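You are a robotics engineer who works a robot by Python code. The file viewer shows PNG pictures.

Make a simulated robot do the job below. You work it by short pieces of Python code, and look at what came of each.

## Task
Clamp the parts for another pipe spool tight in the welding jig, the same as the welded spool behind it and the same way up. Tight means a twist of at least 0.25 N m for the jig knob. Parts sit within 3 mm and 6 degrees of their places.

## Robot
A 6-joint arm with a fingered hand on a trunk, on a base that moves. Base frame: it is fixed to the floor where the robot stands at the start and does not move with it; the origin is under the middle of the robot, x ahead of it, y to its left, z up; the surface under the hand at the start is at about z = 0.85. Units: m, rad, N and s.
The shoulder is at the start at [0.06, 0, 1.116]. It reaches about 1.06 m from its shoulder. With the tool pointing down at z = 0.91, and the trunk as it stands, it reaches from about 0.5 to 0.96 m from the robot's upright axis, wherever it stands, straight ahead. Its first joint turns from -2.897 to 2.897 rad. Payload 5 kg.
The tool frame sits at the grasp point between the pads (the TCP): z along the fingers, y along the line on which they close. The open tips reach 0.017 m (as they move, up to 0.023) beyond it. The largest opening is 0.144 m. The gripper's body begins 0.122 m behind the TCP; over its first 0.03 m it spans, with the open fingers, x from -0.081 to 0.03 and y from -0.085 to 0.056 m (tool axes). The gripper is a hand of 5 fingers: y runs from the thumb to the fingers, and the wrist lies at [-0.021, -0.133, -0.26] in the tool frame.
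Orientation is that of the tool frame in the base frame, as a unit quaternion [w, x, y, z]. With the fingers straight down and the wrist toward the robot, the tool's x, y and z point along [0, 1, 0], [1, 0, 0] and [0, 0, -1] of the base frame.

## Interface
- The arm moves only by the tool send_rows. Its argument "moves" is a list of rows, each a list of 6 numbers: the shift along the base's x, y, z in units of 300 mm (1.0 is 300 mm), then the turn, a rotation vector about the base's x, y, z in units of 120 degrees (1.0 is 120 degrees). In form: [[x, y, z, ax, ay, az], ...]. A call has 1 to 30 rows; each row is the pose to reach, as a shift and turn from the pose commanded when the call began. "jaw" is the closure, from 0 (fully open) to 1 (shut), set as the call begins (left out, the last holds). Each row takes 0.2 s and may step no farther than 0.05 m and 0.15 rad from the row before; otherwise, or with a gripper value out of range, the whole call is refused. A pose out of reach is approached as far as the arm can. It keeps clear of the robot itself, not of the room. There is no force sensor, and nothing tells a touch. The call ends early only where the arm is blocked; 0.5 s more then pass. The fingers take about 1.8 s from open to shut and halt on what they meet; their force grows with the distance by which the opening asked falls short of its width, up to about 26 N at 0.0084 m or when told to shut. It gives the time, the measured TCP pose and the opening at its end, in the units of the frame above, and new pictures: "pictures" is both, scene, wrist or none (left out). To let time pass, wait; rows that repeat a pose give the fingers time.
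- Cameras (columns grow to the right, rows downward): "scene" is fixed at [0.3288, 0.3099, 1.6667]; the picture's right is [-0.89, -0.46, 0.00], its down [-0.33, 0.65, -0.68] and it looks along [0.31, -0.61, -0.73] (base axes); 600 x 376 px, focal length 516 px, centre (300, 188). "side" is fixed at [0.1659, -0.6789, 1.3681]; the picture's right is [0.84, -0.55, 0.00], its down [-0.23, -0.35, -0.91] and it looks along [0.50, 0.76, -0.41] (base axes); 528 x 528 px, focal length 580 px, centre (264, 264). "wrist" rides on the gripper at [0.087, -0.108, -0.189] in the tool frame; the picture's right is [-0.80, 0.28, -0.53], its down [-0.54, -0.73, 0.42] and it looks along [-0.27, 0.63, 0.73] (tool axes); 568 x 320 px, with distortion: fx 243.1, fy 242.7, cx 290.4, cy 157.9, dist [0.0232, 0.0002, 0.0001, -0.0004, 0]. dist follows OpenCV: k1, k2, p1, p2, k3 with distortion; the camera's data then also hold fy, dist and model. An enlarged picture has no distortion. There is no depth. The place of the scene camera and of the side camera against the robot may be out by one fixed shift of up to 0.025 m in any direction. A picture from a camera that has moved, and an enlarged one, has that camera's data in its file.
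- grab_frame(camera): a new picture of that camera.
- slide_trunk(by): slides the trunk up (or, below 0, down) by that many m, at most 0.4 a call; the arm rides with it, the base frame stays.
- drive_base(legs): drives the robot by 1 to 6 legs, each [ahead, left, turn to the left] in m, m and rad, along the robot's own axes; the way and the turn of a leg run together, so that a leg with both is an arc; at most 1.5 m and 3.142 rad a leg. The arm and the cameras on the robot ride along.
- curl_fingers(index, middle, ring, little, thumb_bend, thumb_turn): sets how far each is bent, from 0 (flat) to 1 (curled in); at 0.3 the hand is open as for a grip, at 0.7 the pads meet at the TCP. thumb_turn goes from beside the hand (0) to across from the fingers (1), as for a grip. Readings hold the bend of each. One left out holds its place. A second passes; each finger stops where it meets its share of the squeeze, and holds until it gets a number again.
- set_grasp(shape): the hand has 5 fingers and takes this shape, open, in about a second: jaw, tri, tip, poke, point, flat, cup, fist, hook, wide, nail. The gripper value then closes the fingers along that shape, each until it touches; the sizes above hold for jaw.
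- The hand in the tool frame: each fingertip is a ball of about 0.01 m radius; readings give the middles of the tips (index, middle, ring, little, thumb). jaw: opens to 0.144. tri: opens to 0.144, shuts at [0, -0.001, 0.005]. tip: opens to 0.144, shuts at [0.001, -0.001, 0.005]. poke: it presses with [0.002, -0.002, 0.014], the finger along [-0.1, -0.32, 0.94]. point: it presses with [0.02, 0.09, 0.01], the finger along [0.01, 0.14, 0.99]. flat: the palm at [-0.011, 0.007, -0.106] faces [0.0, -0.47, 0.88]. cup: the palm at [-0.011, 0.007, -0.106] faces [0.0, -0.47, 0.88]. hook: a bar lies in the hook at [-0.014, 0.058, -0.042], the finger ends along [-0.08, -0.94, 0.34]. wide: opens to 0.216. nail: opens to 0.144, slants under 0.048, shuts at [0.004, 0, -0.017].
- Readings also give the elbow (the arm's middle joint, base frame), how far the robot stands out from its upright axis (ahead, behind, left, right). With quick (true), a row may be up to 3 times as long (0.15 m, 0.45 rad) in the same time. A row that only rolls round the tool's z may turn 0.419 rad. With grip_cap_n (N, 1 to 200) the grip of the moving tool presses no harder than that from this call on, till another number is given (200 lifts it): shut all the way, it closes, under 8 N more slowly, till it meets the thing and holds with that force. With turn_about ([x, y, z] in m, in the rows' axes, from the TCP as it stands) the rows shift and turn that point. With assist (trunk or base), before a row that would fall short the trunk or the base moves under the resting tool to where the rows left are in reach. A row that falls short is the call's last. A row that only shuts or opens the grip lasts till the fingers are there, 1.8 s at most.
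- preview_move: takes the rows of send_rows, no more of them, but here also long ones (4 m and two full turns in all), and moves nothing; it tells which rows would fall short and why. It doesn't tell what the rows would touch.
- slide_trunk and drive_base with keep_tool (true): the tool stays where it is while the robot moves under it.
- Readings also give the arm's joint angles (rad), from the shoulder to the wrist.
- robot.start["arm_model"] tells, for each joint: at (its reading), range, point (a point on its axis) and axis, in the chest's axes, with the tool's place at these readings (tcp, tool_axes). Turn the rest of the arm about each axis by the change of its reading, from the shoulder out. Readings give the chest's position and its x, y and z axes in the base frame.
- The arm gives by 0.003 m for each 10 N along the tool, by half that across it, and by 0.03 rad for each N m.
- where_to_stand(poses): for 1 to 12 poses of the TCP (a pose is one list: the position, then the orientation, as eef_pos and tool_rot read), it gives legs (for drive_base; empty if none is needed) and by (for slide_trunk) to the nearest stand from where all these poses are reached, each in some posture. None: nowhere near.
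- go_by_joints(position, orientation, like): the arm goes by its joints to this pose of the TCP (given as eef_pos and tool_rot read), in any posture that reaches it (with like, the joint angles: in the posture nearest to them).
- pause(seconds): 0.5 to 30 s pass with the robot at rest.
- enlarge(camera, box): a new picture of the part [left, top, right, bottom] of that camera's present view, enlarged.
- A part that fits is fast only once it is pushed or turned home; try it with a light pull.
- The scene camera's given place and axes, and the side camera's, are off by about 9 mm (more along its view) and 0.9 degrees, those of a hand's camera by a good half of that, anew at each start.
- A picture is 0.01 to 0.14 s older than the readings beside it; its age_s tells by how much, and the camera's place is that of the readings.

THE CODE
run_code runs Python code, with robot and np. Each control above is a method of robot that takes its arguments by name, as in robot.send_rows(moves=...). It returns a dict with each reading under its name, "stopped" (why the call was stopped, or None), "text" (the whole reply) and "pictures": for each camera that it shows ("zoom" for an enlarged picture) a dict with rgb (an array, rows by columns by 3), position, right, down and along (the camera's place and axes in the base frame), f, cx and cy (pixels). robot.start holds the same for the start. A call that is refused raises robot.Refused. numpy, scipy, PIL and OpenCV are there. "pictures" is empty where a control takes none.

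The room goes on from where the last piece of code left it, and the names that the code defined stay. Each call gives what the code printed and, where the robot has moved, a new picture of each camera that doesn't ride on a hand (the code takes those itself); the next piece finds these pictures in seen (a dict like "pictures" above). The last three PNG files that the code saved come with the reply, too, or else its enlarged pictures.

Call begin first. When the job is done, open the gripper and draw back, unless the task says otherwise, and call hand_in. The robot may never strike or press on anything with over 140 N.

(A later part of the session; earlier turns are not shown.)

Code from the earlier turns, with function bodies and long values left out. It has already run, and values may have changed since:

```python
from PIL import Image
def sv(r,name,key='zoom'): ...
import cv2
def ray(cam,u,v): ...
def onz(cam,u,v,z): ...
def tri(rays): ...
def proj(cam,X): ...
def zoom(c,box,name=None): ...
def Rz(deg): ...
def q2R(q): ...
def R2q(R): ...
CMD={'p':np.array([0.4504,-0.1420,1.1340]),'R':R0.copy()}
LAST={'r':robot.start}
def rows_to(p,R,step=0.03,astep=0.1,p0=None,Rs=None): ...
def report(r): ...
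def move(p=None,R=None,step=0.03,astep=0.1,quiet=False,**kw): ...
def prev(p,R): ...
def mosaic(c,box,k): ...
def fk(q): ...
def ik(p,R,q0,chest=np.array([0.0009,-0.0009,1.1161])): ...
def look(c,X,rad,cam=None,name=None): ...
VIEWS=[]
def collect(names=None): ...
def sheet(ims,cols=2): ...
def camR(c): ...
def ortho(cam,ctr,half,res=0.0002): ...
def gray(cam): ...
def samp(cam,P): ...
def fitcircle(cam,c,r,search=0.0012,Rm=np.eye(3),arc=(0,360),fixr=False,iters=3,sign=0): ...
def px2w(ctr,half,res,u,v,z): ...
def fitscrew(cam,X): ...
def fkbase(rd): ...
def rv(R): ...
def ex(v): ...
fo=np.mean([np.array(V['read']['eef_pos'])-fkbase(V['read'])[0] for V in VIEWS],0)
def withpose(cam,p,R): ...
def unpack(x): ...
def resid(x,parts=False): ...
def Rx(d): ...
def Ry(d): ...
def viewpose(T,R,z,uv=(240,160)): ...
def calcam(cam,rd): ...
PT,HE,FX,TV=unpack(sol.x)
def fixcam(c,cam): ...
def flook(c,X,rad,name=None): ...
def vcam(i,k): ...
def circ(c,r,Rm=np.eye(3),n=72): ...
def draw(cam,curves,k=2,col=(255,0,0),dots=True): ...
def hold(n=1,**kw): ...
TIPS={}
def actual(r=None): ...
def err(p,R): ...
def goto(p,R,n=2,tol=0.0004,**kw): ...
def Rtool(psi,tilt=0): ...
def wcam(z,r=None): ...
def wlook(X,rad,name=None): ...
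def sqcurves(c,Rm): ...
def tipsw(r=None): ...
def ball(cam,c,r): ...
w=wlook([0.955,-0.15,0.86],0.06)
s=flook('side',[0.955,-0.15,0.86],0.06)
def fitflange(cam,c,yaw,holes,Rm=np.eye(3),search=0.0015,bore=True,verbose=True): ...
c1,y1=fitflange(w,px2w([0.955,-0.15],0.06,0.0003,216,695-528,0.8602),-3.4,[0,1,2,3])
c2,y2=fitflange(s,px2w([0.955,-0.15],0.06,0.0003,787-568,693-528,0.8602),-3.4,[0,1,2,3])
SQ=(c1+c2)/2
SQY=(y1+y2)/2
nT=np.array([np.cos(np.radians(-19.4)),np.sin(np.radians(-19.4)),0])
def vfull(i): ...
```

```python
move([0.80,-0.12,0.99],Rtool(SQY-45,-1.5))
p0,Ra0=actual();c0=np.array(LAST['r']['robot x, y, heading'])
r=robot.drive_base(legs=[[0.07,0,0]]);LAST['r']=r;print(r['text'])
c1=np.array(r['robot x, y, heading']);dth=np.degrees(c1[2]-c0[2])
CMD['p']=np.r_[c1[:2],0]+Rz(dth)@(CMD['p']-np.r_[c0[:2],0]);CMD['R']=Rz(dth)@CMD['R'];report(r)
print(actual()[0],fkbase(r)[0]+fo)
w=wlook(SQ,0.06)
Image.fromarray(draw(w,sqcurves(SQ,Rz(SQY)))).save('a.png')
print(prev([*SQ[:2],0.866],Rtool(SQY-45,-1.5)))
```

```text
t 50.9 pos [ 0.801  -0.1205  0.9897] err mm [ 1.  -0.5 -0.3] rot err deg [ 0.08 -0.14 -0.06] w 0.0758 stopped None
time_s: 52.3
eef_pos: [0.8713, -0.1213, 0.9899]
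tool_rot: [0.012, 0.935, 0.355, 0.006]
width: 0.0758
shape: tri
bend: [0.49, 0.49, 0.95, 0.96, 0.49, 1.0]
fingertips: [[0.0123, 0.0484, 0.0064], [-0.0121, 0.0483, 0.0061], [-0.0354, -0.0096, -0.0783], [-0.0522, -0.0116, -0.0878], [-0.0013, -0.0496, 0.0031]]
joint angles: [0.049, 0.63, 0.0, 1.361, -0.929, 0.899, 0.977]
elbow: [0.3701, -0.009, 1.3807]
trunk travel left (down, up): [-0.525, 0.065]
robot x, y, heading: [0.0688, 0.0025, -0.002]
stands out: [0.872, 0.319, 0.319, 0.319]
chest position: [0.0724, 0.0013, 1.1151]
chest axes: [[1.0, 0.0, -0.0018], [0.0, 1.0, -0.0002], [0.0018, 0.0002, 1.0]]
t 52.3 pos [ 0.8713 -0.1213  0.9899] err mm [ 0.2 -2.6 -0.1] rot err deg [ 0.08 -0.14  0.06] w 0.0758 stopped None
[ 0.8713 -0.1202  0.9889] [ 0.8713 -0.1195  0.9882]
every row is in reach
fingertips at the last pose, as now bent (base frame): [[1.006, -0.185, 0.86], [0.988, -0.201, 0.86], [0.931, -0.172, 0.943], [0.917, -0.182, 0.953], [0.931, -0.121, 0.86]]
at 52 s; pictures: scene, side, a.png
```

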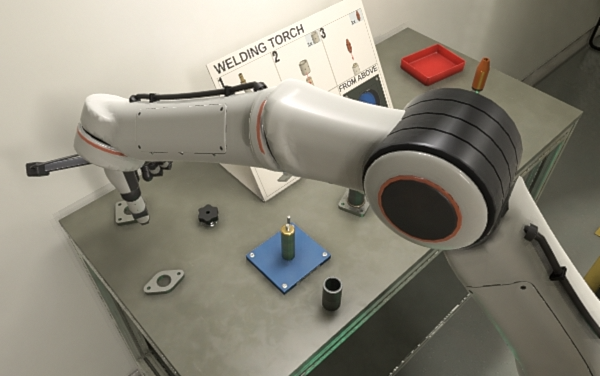

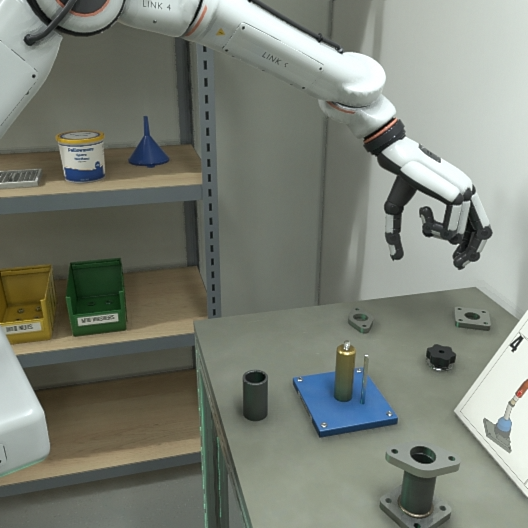

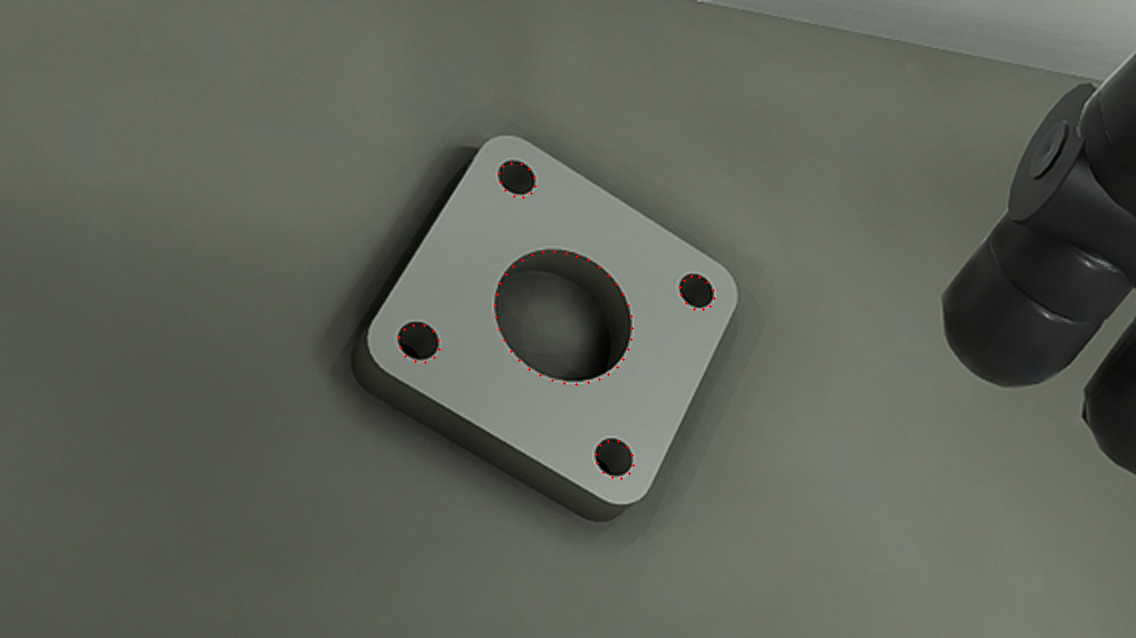

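```python
CMD['p']=CMD['p']+[0,-0.0018,0];CMD['R']=Rz(-dth)@CMD['R']
RG=Rtool(SQY-45,-1.5);xt=RG[:,0]
move([*(SQ-0.002*xt)[:2],0.93],RG,step=0.02)
move([*(SQ-0.002*xt)[:2],0.895],RG,step=0.008)
w=wlook(SQ,0.055);c1,y1=fitflange(w,SQ,SQY,[0,1,2],verbose=False);print(c1,y1)
ims=[draw(w,sqcurves(SQ,Rz(SQY)))]
if np.linalg.norm(c1-SQ)<0.002 and abs(y1-SQY)<1:
    move([*(SQ-0.002*xt)[:2],0.879],RG,step=0.005)
    w=wlook(SQ,0.055);ims.append(draw(w,sqcurves(SQ,Rz(SQY))))
Image.fromarray(sheet(ims,1)).save('a.png')
```

```text
t 54.0 pos [ 0.9619 -0.1569  0.9274] err mm [-1.6 -0.2 -2.6] rot err deg [-0.    0.08 -0.17] w 0.0758 stopped None
t 55.4 pos [ 0.9638 -0.1572  0.8946] err mm [ 0.3 -0.5 -0.4] rot err deg [ 0.15  0.01 -0.16] w 0.0758 stopped None
[ 0.9653 -0.1553  0.8602] -3.4752510328340955
t 56.7 pos [ 0.9642 -0.1568  0.8778] err mm [ 0.7 -0.1 -1.2] rot err deg [ 0.15  0.01 -0.16] w 0.0758 stopped None
at 57 s; pictures: scene, side, a.png
```

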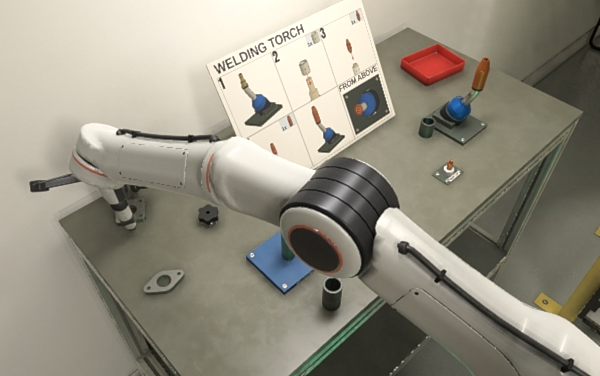

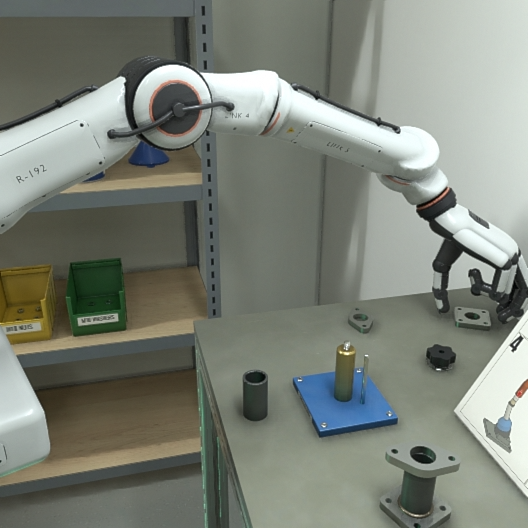

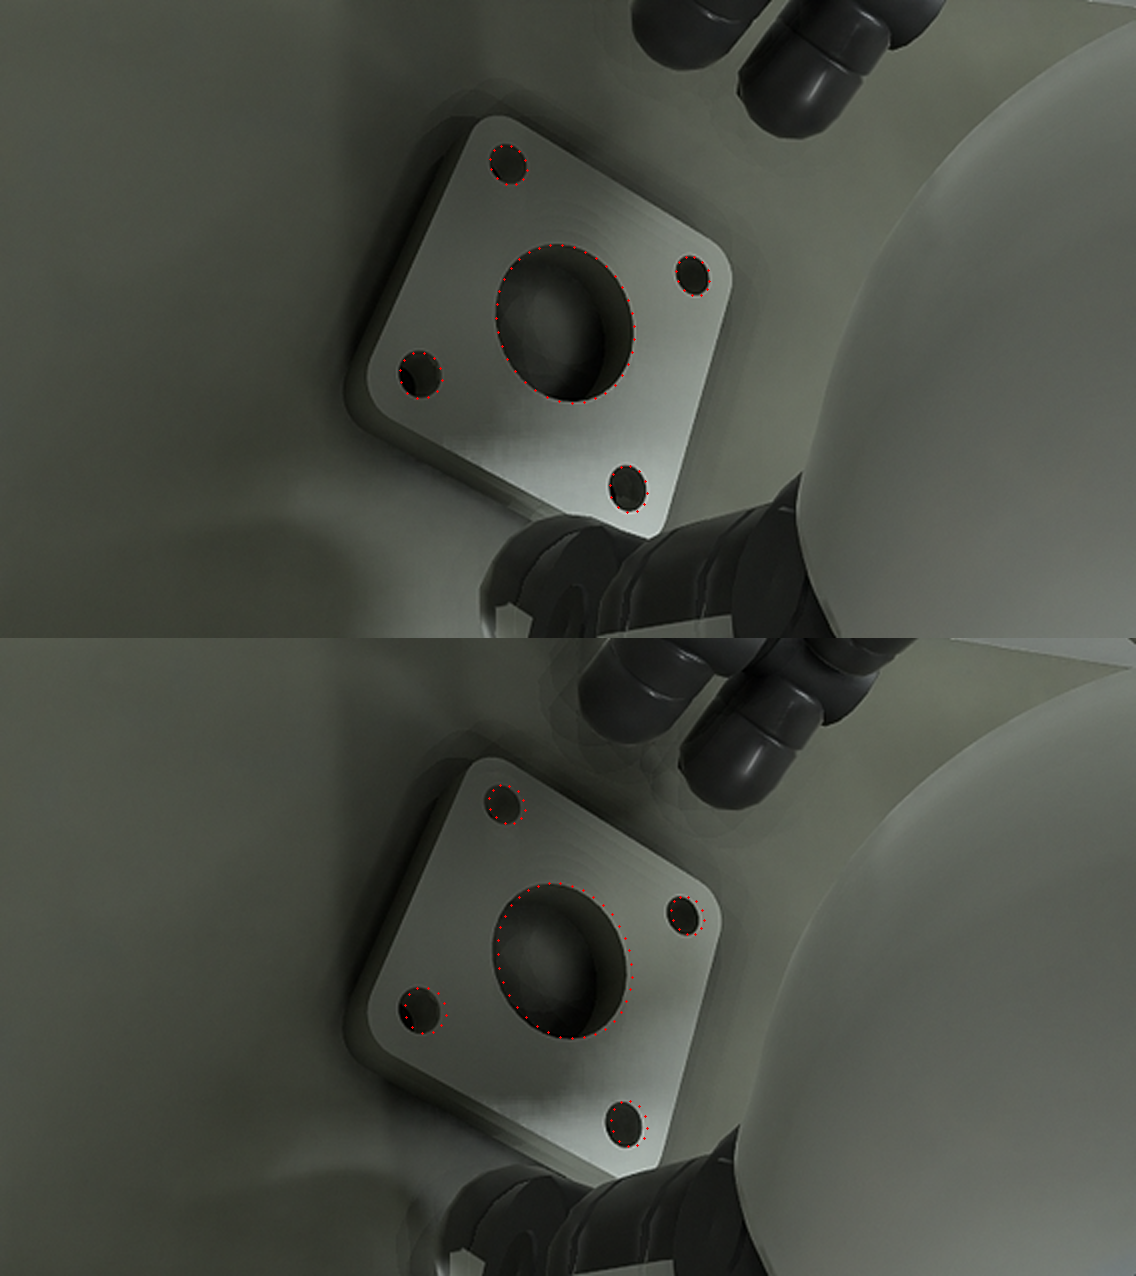

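```python
move([*(SQ-0.002*xt)[:2],0.869],RG,step=0.003);print(actual()[0]);print(tipsw()[[0,1,4]])
move([*(SQ-0.002*xt)[:2],0.866],RG,step=0.002);print(actual()[0]);print(tipsw()[[0,1,4]])
s=flook('side',SQ+[0,0,0.005],0.06)
tp=tipsw()[[0,1,4]]
Image.fromarray(draw(s,[ball(s,t,0.0105) for t in tp]+[circ([t[0],t[1],0.85],0.002,n=8) for t in tp])).save('a.png')
```

```text
t 57.7 pos [ 0.9627 -0.1568  0.8683] err mm [-0.8 -0.1 -0.7] rot err deg [ 0.15  0.01 -0.16] w 0.0758 stopped None
[ 0.9631 -0.1563  0.8681]
[[ 1.0044 -0.1846  0.863 ]
 [ 0.986  -0.2007  0.8632]
 [ 0.9295 -0.12    0.8637]]
t 58.2 pos [ 0.9625 -0.1567  0.8678] err mm [-1.   0.   1.8] rot err deg [ 0.29 -0.05 -0.06] w 0.0755 stopped None
[ 0.9629 -0.1555  0.8672]
[[ 1.0043 -0.1837  0.8619]
 [ 0.9859 -0.1998  0.8621]
 [ 0.9304 -0.1182  0.8627]]
at 58 s; pictures: scene, side, a.png
```

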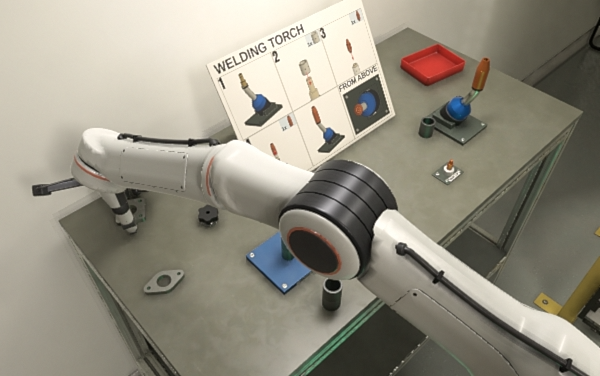

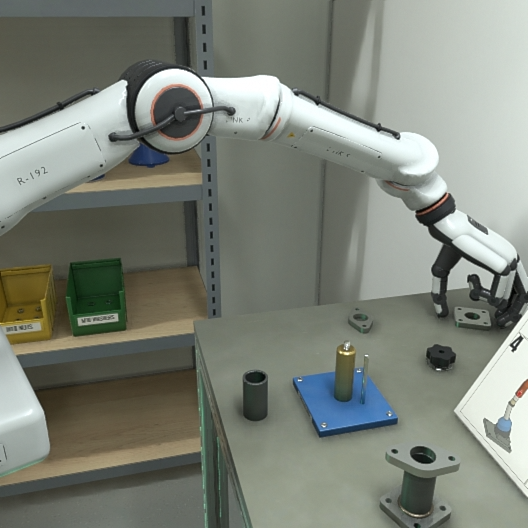

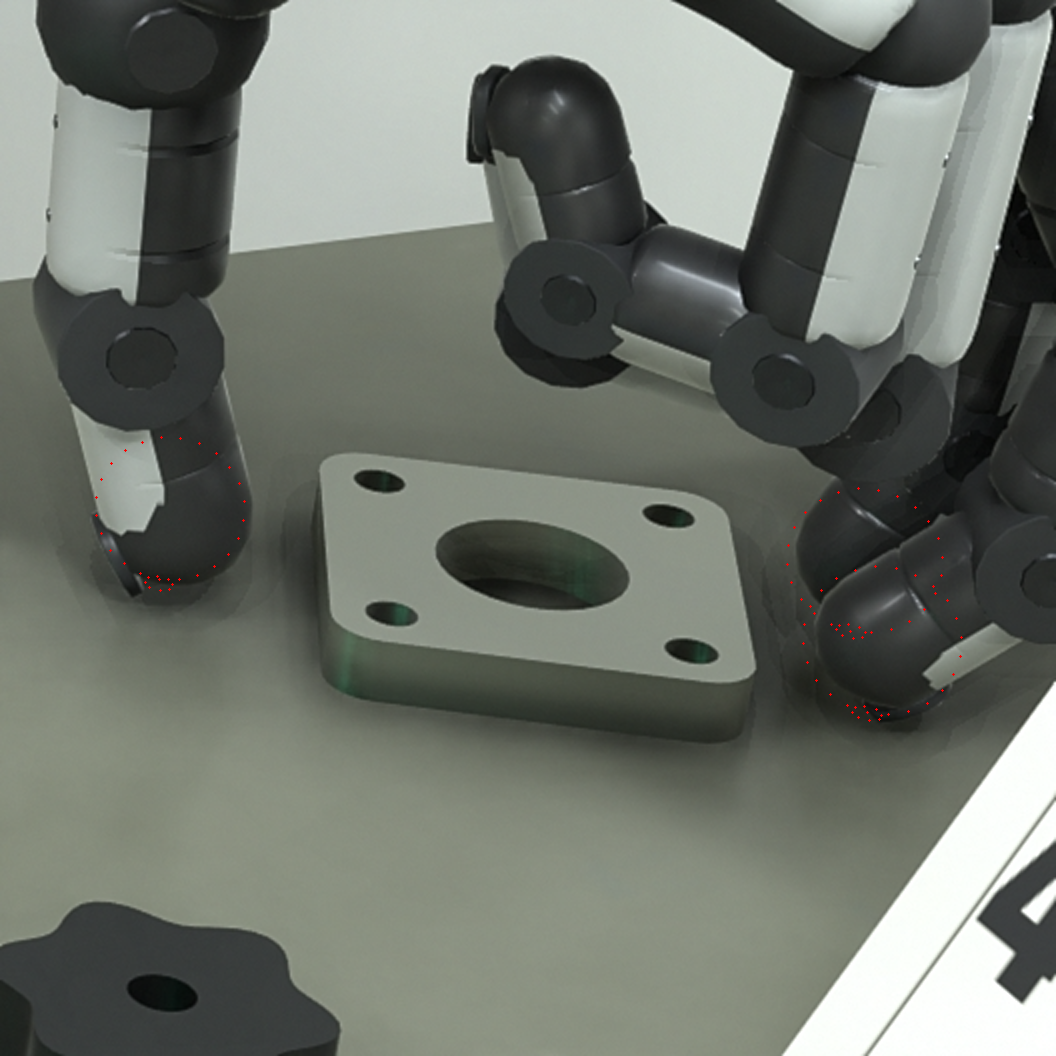

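```python
r=hold(1,jaw=0.8,grip_cap_n=15);report(r);print(r['bend'],r['fingertips'])
r=hold(2);report(r);print(r['bend'],r['fingertips'])
s0=flook('side',SQ+[0,0,0.005],0.06)
move(CMD['p']+[0,0,0.02],step=0.004);print(LAST['r']['fingertips'])
s=flook('side',SQ+[0,0,0.02],0.06);w=wlook(SQ+[0,0,0.02],0.05)
Image.fromarray(sheet([s0['rgb'],s['rgb'],w['rgb']])).save('a.png')
```

```text
t 59.7 pos [ 0.9628 -0.1565  0.8679] err mm [-0.7  0.2  1.9] rot err deg [ 0.29 -0.05 -0.06] w 0.0506 stopped None
[0.57, 0.58, 0.99, 1.0, 0.55, 1.0] [[0.0117, 0.0315, 0.0057], [-0.0117, 0.032, 0.0052], [-0.0349, -0.0101, -0.0879], [-0.0522, -0.0088, -0.0942], [-0.0008, -0.0414, 0.0036]]
t 60.3 pos [ 0.9629 -0.1566  0.8679] err mm [-0.6  0.1  1.9] rot err deg [ 0.19 -0.09 -0.06] w 0.0511 stopped None
[0.57, 0.58, 0.98, 0.99, 0.55, 1.0] [[0.0121, 0.033, 0.0062], [-0.0117, 0.032, 0.0052], [-0.0361, -0.0097, -0.0868], [-0.0524, -0.01, -0.0936], [0.0, -0.0421, 0.0039]]
t 61.8 pos [ 0.9623 -0.1579  0.8841] err mm [-1.2 -1.2 -1.9] rot err deg [ 0.04 -0.03 -0.27] w 0.034 stopped None
[[0.0118, 0.0255, 0.0051], [-0.012, 0.0254, 0.0058], [-0.0365, -0.0095, -0.0788], [-0.0522, -0.0112, -0.0877], [-0.0002, -0.0293, 0.0042]]
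at 62 s; pictures: scene, side, a.png
```

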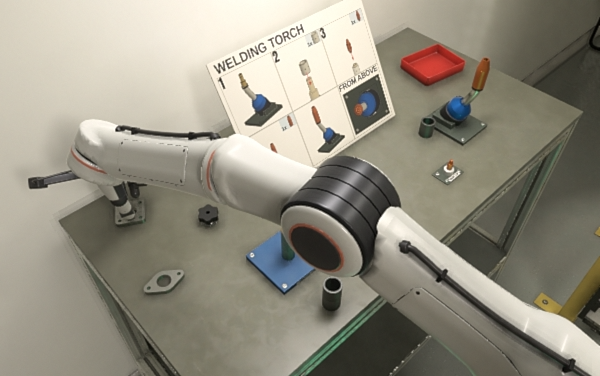

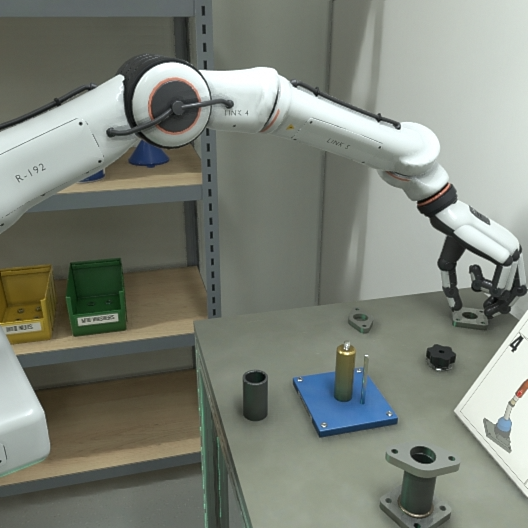

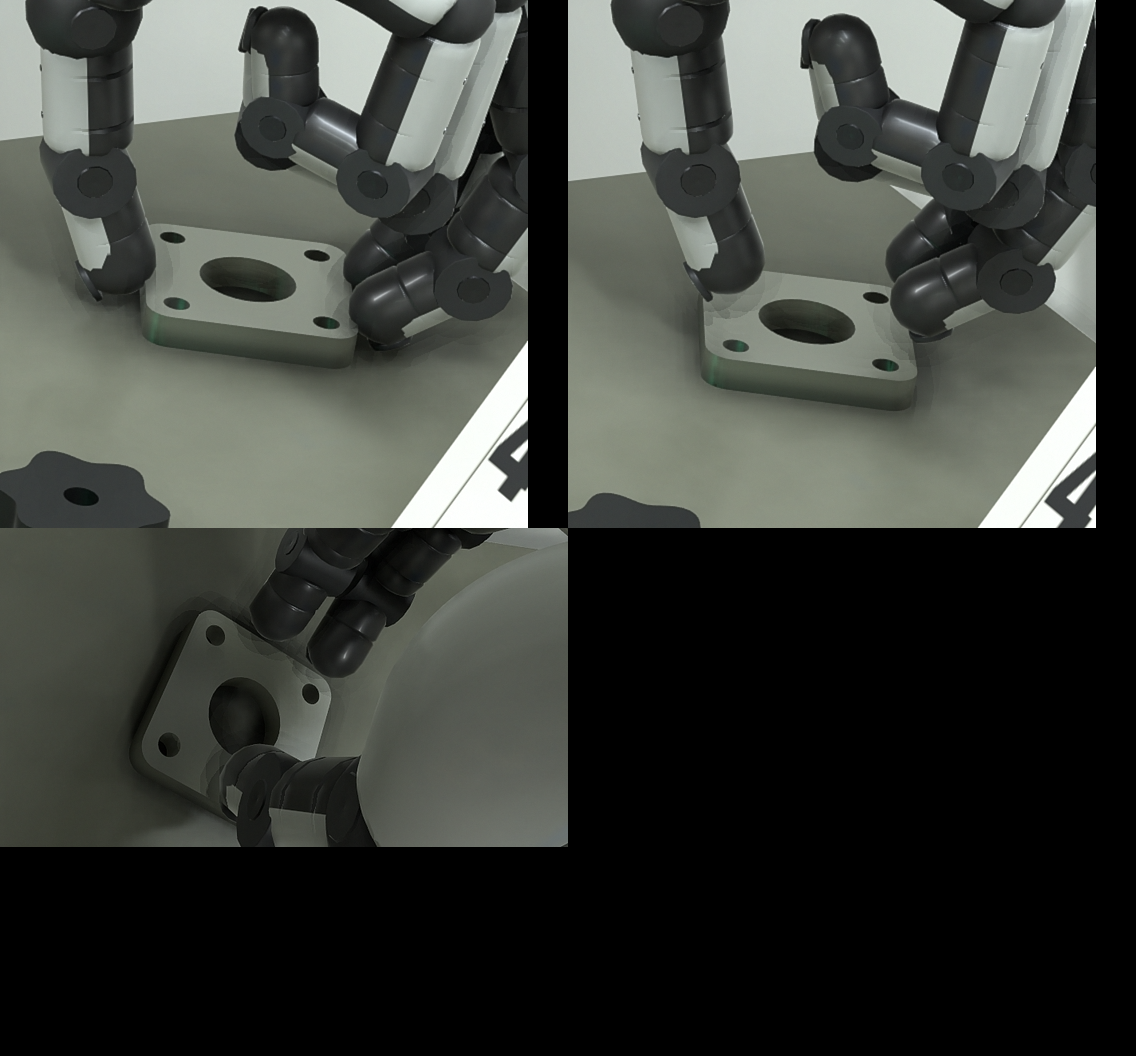

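```python
hold(1,jaw=0.47)
move(CMD['p']+[0,0,0.03],step=0.01)
w=wlook(SQ,0.055);c1,y1=fitflange(w,SQ+[-0.004,0.003,0],SQY,[0,1,2],search=0.003);print(c1,y1)
o=ortho(w,c1,0.05,0.0002);M=cv2.getRotationMatrix2D((249.5,249.5),-(y1-45),1);o=cv2.warpAffine(o,M,(500,500))
move([0.78,-0.16,0.99],Rtool(-40))
r=robot.set_grasp(shape='nail');ims=[o];TIPS['nail']=[]
for j in [0.5,0.58,0.65,0.7,0.8]:
    r=hold(1,jaw=j);TIPS['nail'].append((j,r['width'],np.array(r['fingertips'])));print(j,r['width'],r['bend'],r['fingertips'])
    ims.append(flook('side',CMD['p']+[0,0,0.01],0.06)['rgb'])
Image.fromarray(sheet(ims,3)).save('a.png')
```

```text
t 64.0 pos [ 0.9631 -0.1571  0.913 ] err mm [-0.4 -0.4 -3. ] rot err deg [ 0.04 -0.03 -0.17] w 0.0749 stopped None
    None [ 0.9627 -0.151   0.8602] 26.87 0.04
    0 [ 0.9915 -0.153   0.8602] 7.28 0.04
    1 [ 0.9647 -0.1222  0.8602] 7.3 0.01
    2 [ 0.9345 -0.1515  0.8602] 3.52 0.56
[ 0.9631 -0.1517  0.8602] -2.039761315723848
t 65.8 pos [ 0.7782 -0.1621  0.9896] err mm [-1.8 -2.1 -0.4] rot err deg [-0.21 -0.35 -0.1 ] w 0.0749 stopped None
0.5 0.0718 [0.51, 0.93, 0.95, 0.96, 0.51, 1.0] [[-0.0003, 0.0444, 0.0059], [-0.0126, -0.005, -0.0665], [-0.0341, -0.0098, -0.0788], [-0.0516, -0.0113, -0.0885], [0.0002, -0.0448, 0.0047]]
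0.58 0.0609 [0.57, 0.93, 0.95, 0.96, 0.48, 1.0] [[0.0001, 0.0401, -0.0058], [-0.013, -0.0053, -0.0677], [-0.035, -0.0097, -0.0782], [-0.0516, -0.0113, -0.0885], [-0.0001, -0.0407, -0.0062]]
0.65 0.0438 [0.69, 0.94, 0.96, 0.97, 0.48, 1.0] [[0.0022, 0.0304, -0.0137], [-0.0127, -0.0054, -0.0705], [-0.0341, -0.01, -0.0802], [-0.0521, -0.0114, -0.0902], [0.0014, -0.0323, -0.0128]]
0.7 0.0421 [0.69, 0.93, 0.95, 0.96, 0.48, 1.0] [[0.002, 0.0313, -0.0162], [-0.0122, -0.0048, -0.067], [-0.0349, -0.0101, -0.0793], [-0.0511, -0.011, -0.0868], [0.002, -0.0336, -0.0174]]
0.8 0.0286 [0.71, 0.93, 0.95, 0.96, 0.48, 1.0] [[0.0022, 0.0234, -0.0153], [-0.0125, -0.0062, -0.0666], [-0.0349, -0.0101, -0.0793], [-0.0524, -0.0125, -0.0879], [0.0029, -0.0265, -0.0189]]
at 73 s; pictures: scene, side, a.png
```

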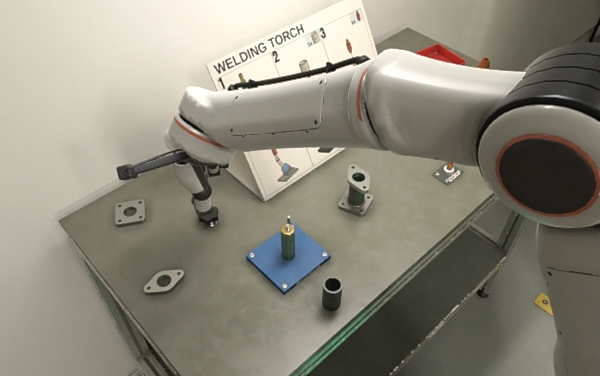

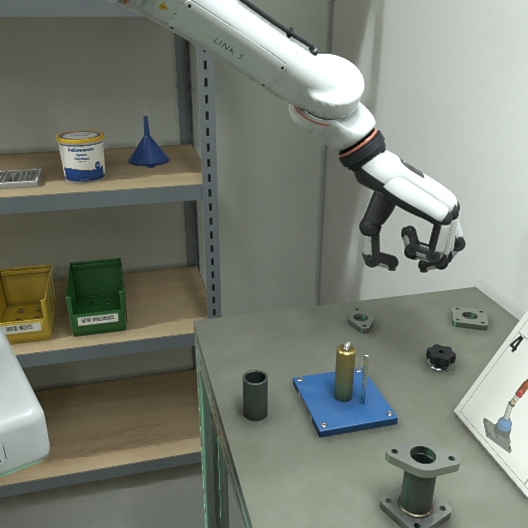

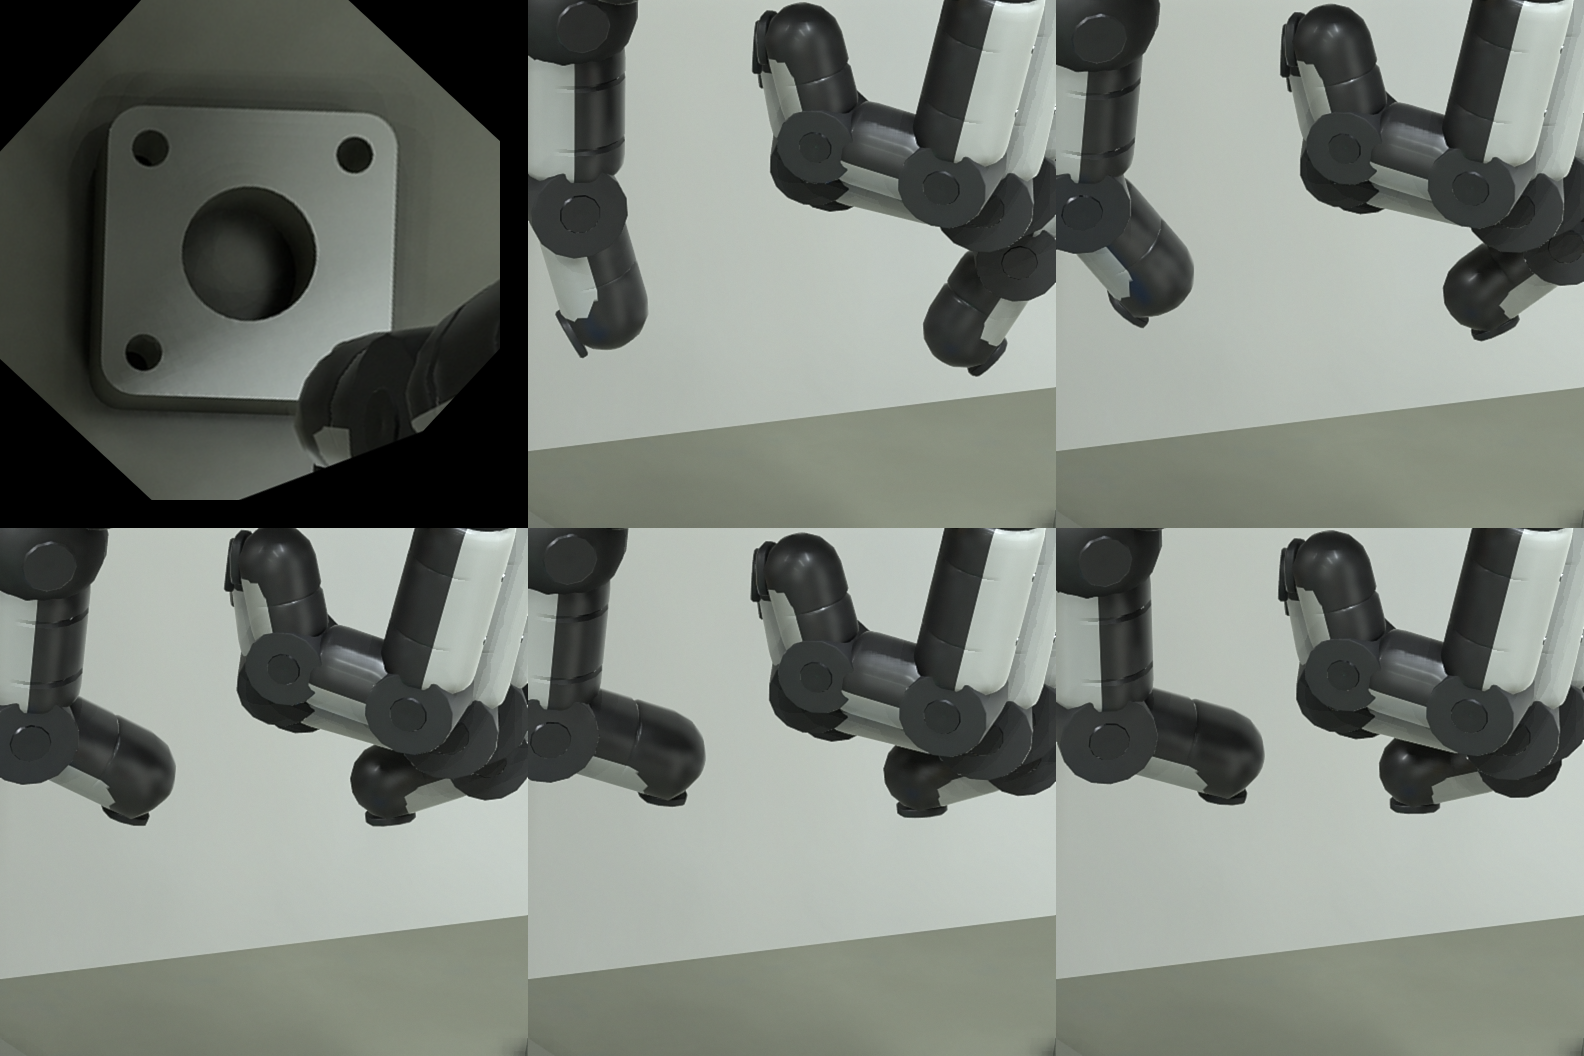

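```python
r=robot.set_grasp(shape='tri')
P=np.array([0.70,-0.14,1.06]);d=P-FX['side'][0];d/=np.linalg.norm(d)
yy=np.cross(d,[0,0,1]);yy/=np.linalg.norm(yy);Rp=np.array([d,yy,np.cross(d,yy)]).T;print(Rp)
print(prev(P,Rp)[:100])
move(P,Rp)
def profile(cam,half=0.06,res=0.00015,x=0.0):
    p,R=actual();n=int(2*half/res);m=int(0.06/res)
    gy=(np.arange(n)-n/2+.5)*res;gz=-0.035+(np.arange(m)+.5)*res
    Pt=np.stack([np.full((m,n),x),gy[None,:]+0*gz[:,None],gz[:,None]+0*gy[None,:]],-1).reshape(-1,3)@R.T+p
    uv=proj(cam,Pt).astype(np.float32);o=cv2.remap(cam['rgb'],uv[:,0].reshape(m,n),uv[:,1].reshape(m,n),cv2.INTER_CUBIC)
    for z in np.arange(0,0.021,0.005): 
        v=int((z+0.035)/res);o[v,::4]=(255,0,0)
    for t in LAST['r']['fingertips']: cv2.circle(o,(int(t[1]/res+n/2),int((t[2]+0.035)/res)),3,(0,255,0),-1)
    return o
ims=[]
for j in [0.5,0.6,0.7]:
    r=hold(2,jaw=j);print(r['width'],r['fingertips']);s=flook('side',CMD['p'],0.062);ims.append(profile(s))
Image.fromarray(sheet(ims,1)).save('a.png')
```

```text
[[ 0.6471  0.7186 -0.2548]
 [ 0.6686 -0.6954 -0.2633]
 [-0.3664  0.     -0.9305]]
every row is in reach
fingertips at the last pose, as now bent (base frame): [[0.763, -0.191, 1.051]
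t 75.0 pos [ 0.6997 -0.1411  1.061 ] err mm [-0.3 -1.1  1. ] rot err deg [ 0.06 -0.58 -0.14] w 0.1347 stopped None
0.0707 [[0.0116, 0.0466, 0.0067], [-0.0132, 0.0456, 0.0059], [-0.035, -0.0103, -0.0783], [-0.0522, -0.0109, -0.0885], [-0.0001, -0.0466, 0.0038]]
0.0569 [[0.0123, 0.0381, 0.0055], [-0.0115, 0.0391, 0.0054], [-0.035, -0.0103, -0.0783], [-0.0521, -0.0127, -0.0876], [-0.0004, -0.0395, 0.0041]]
0.0412 [[0.0121, 0.0315, 0.0059], [-0.0117, 0.0308, 0.0062], [-0.035, -0.0103, -0.0783], [-0.0521, -0.0127, -0.0876], [0.0008, -0.0327, 0.0035]]
at 80 s; pictures: scene, side, a.png
```

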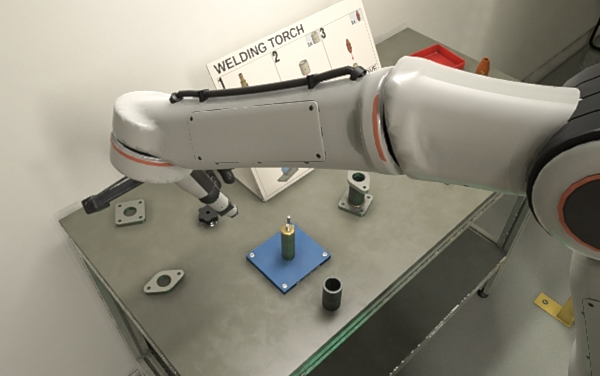

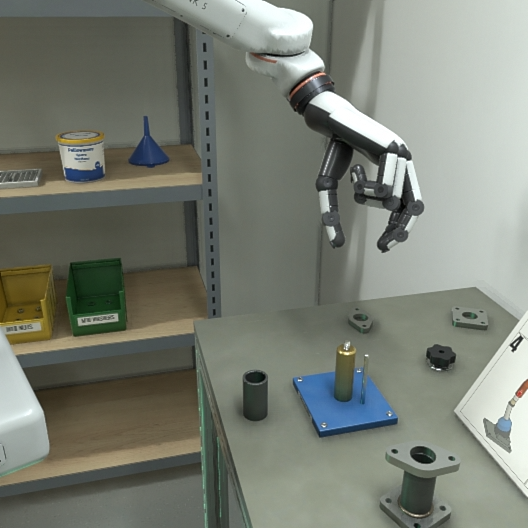

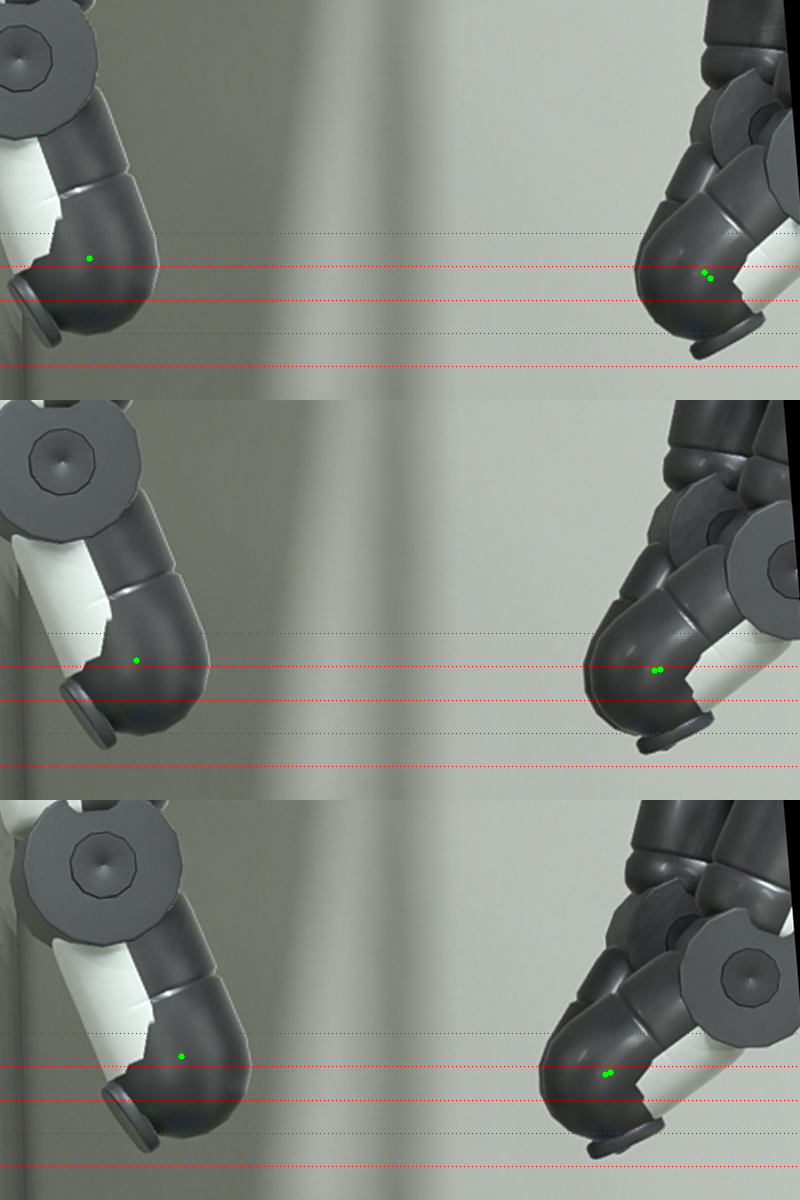

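```python
hold(1,jaw=0.47)
move([0.80,-0.14,1.02],Rtool(-46))
move([0.955,-0.145,0.94],Rtool(-48,-0.5),step=0.025)
s=flook('side',SQ,0.06);c2,y2=fitflange(s,[0.9632,-0.1515,0.8602],-3.7,[0,1,2,3],search=0.002);print(c2,y2)
SQ=c2+[-0.0003,0.0005,0];SQY=y2
RG=Rtool(SQY-45,-0.6);xt=RG[:,0]
move([*(SQ-0.001*xt)[:2],0.89],RG,step=0.012)
w=wlook(SQ,0.055);c1,y1=fitflange(w,SQ,SQY,[0,1,2],verbose=False);print(c1,y1)
assert np.linalg.norm(c1-SQ)<0.002
move([*(SQ-0.001*xt)[:2],0.873],RG,step=0.006)
hold(1,jaw=0.53)
move([*(SQ-0.001*xt)[:2],0.8675],RG,step=0.002);print(actual()[0],LAST['r']['fingertips'])
s=flook('side',SQ+[0,0,0.005],0.06,'a.png')
```

```text
t 82.0 pos [ 0.7991 -0.1417  1.0205] err mm [-0.9 -1.7  0.5] rot err deg [ 0.15  0.55 -0.42] w 0.0727 stopped None
t 83.9 pos [ 0.953  -0.1445  0.9384] err mm [-2.   0.5 -1.6] rot err deg [0.2  0.15 0.09] w 0.0727 stopped None
    None [ 0.9629 -0.1524  0.8602] 26.9 0.08
    0 [ 0.9918 -0.1544  0.8602] 7.12 0.09
    1 [ 0.9648 -0.1234  0.8602] 7.18 0.07
    2 [ 0.9339 -0.1504  0.8602] 7.25 0.07
    3 [ 0.961  -0.1814  0.8602] 7.18 0.07
[ 0.9629 -0.1524  0.8602] -3.8855719798007105
t 85.5 pos [ 0.9608 -0.1525  0.8897] err mm [-1.   0.1 -0.3] rot err deg [ 0.14 -0.09 -0.15] w 0.0727 stopped None
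[ 0.9625 -0.1531  0.8602] -3.856927564531704
t 86.5 pos [ 0.9612 -0.1527  0.8729] err mm [-0.6 -0.1 -0.1] rot err deg [ 0.25 -0.05 -0.15] w 0.0727 stopped None
t 88.3 pos [ 0.9624 -0.1526  0.8677] err mm [ 0.6 -0.   0.2] rot err deg [ 0.14 -0.09 -0.  ] w 0.067 stopped None
[ 0.962  -0.1535  0.8675] [[0.0118, 0.0431, 0.0054], [-0.0119, 0.0443, 0.0044], [-0.0354, -0.0101, -0.0794], [-0.0521, -0.0127, -0.0876], [0.0007, -0.0447, 0.0041]]
at 88 s; pictures: scene, side, a.png
```

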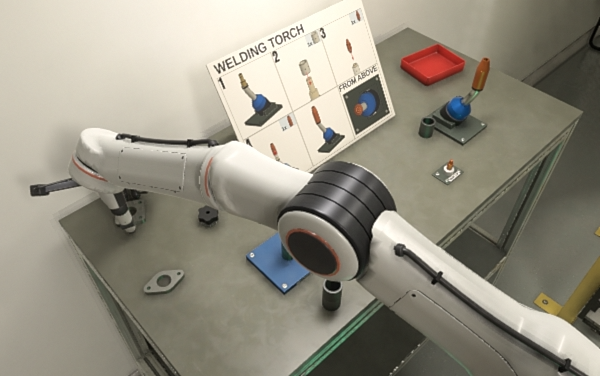

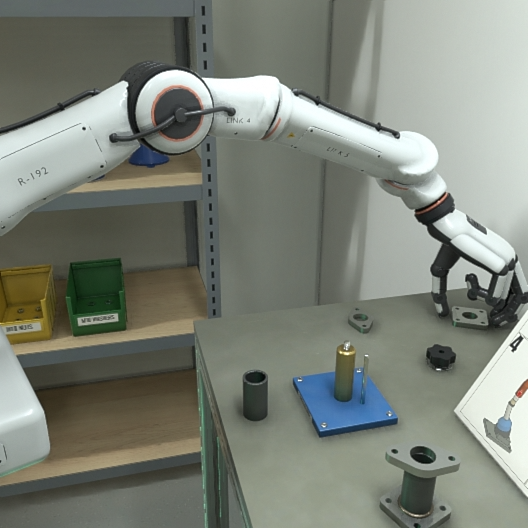

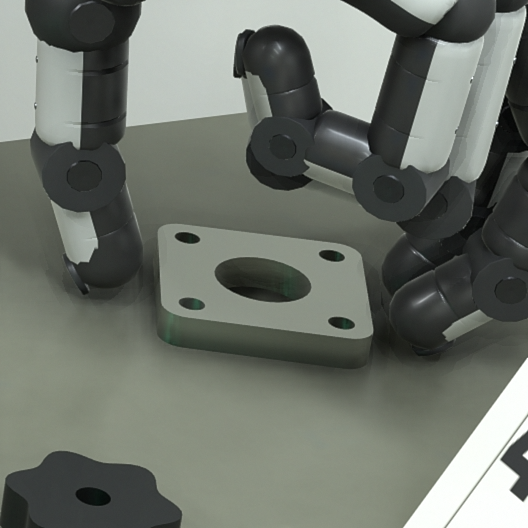

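```python
def crop(s): return cv2.resize(s['rgb'][200:400,40:480],None,fx=1.5,fy=1.5,interpolation=cv2.INTER_CUBIC)
ims=[]
def st():
    r=LAST['r'];print(r['time_s'],actual()[0],r['width'],r['bend'],np.array(r['fingertips'])[[0,1,4],1:].ravel());ims.append(crop(flook('side',SQ+[0,0,0.005],0.06)))
r=hold(1,jaw=0.8,grip_cap_n=7);st()
r=hold(2);st()
for i in range(4):
    move(CMD['p']+[0,0,0.0015],quiet=True);st()
    if LAST['r']['width']<0.046: break
Image.fromarray(sheet(ims,2)).save('a.png')
```

```text
89.6 [ 0.9616 -0.1534  0.8676] 0.0538 [0.56, 0.56, 0.99, 1.0, 0.54, 1.0] [ 0.0354  0.007   0.0359  0.0054 -0.0395  0.0039]
90.2 [ 0.9613 -0.1535  0.8671] 0.0533 [0.56, 0.56, 1.0, 1.0, 0.54, 1.0] [ 0.0354  0.007   0.0359  0.0054 -0.0395  0.0039]
90.5 [ 0.9615 -0.1537  0.8675] 0.0533 [0.56, 0.56, 1.0, 1.0, 0.54, 1.0] [ 0.0354  0.007   0.0359  0.0054 -0.0395  0.0039]
91.2 [ 0.9614 -0.1532  0.8708] 0.0512 [0.56, 0.57, 1.0, 1.0, 0.55, 1.0] [ 0.0341  0.0062  0.0338  0.0048 -0.037   0.004 ]
91.9 [ 0.9617 -0.1531  0.8726] 0.0466 [0.58, 0.58, 1.0, 1.0, 0.56, 1.0] [ 0.0323  0.0061  0.0332  0.005  -0.035   0.0042]
92.6 [ 0.9621 -0.1529  0.8746] 0.0405 [0.61, 0.58, 1.0, 1.0, 0.59, 1.0] [ 0.0271  0.0045  0.0311  0.0052 -0.0288  0.0041]
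at 93 s; pictures: scene, side, a.png
```

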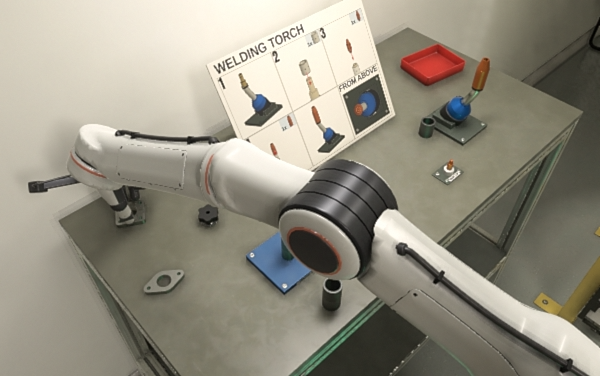

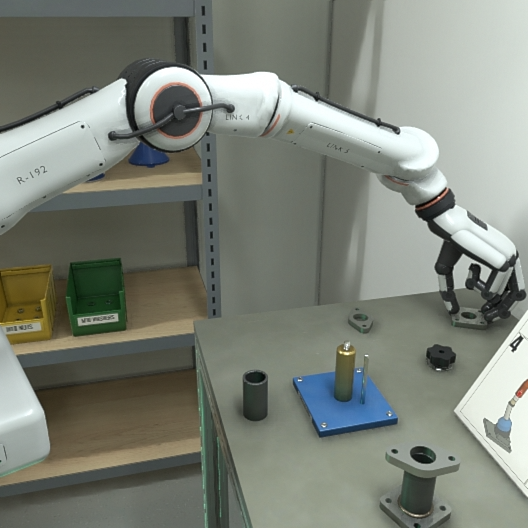

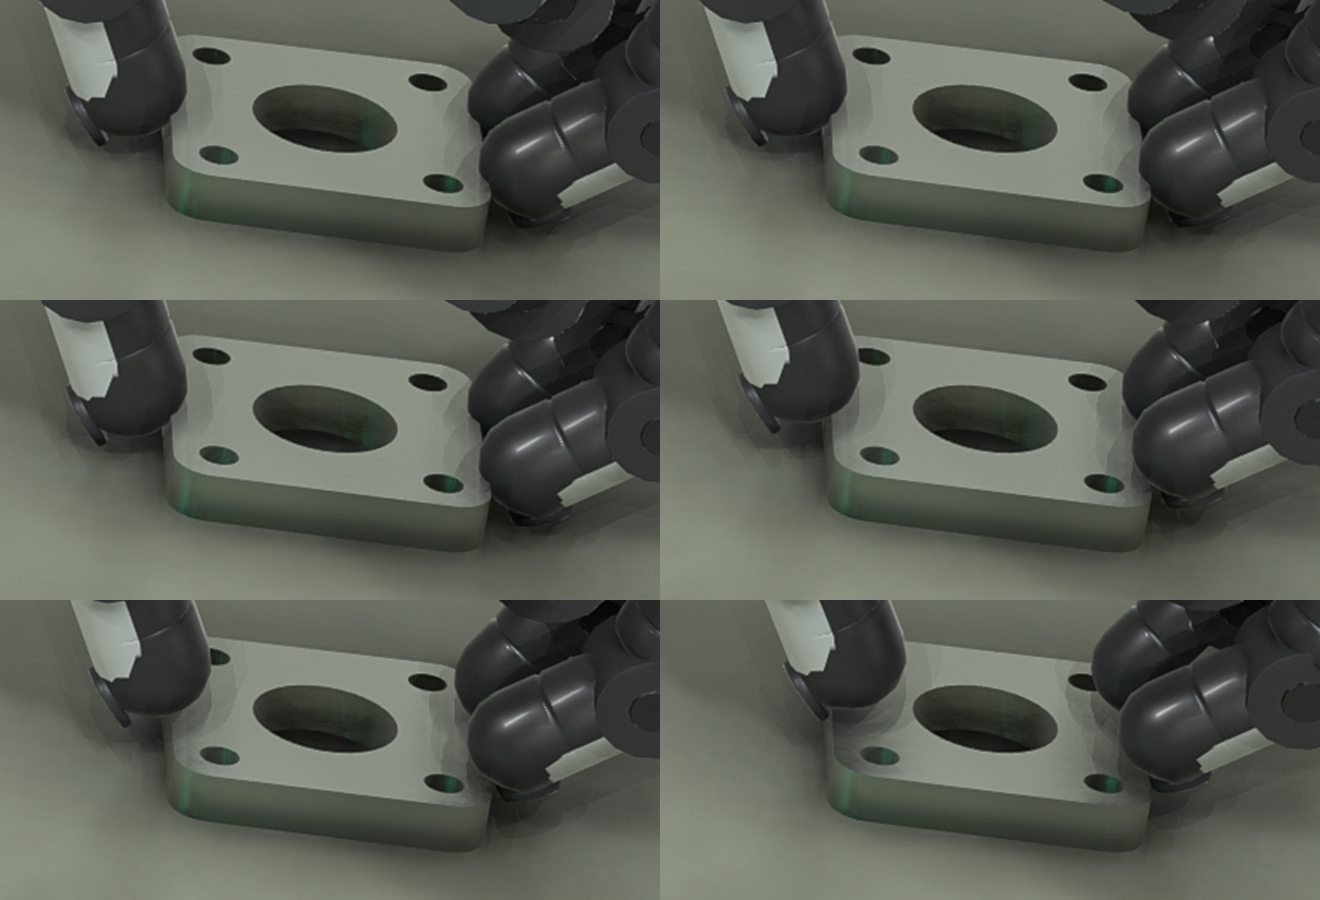

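```python
hold(1,jaw=0.5,grip_cap_n=5)
CORN=np.array([0.5573,0.1128,0.85])
s=flook('side',CORN,0.06);s2=flook('side',[0.62,0.02,0.85],0.2)
Image.fromarray(sheet([draw(s,[circ(CORN,0.002,n=8)],1),s2['rgb']])).save('a.png')
s=flook('side',SQ,0.06);c2,y2=fitflange(s,SQ,SQY,[1,2,3],search=0.0025);print(c2,y2)
```

```text
None [ 0.9616 -0.1512  0.8602] 26.9 0.08
    1 [ 0.9632 -0.1223  0.8602] 7.17 0.08
    2 [ 0.9326 -0.1495  0.8602] 7.24 0.08
    3 [ 0.9599 -0.1802  0.8602] 7.15 0.08
[ 0.9616 -0.1512  0.8602] -3.2586553539555108
at 94 s; pictures: scene, side, a.png
```

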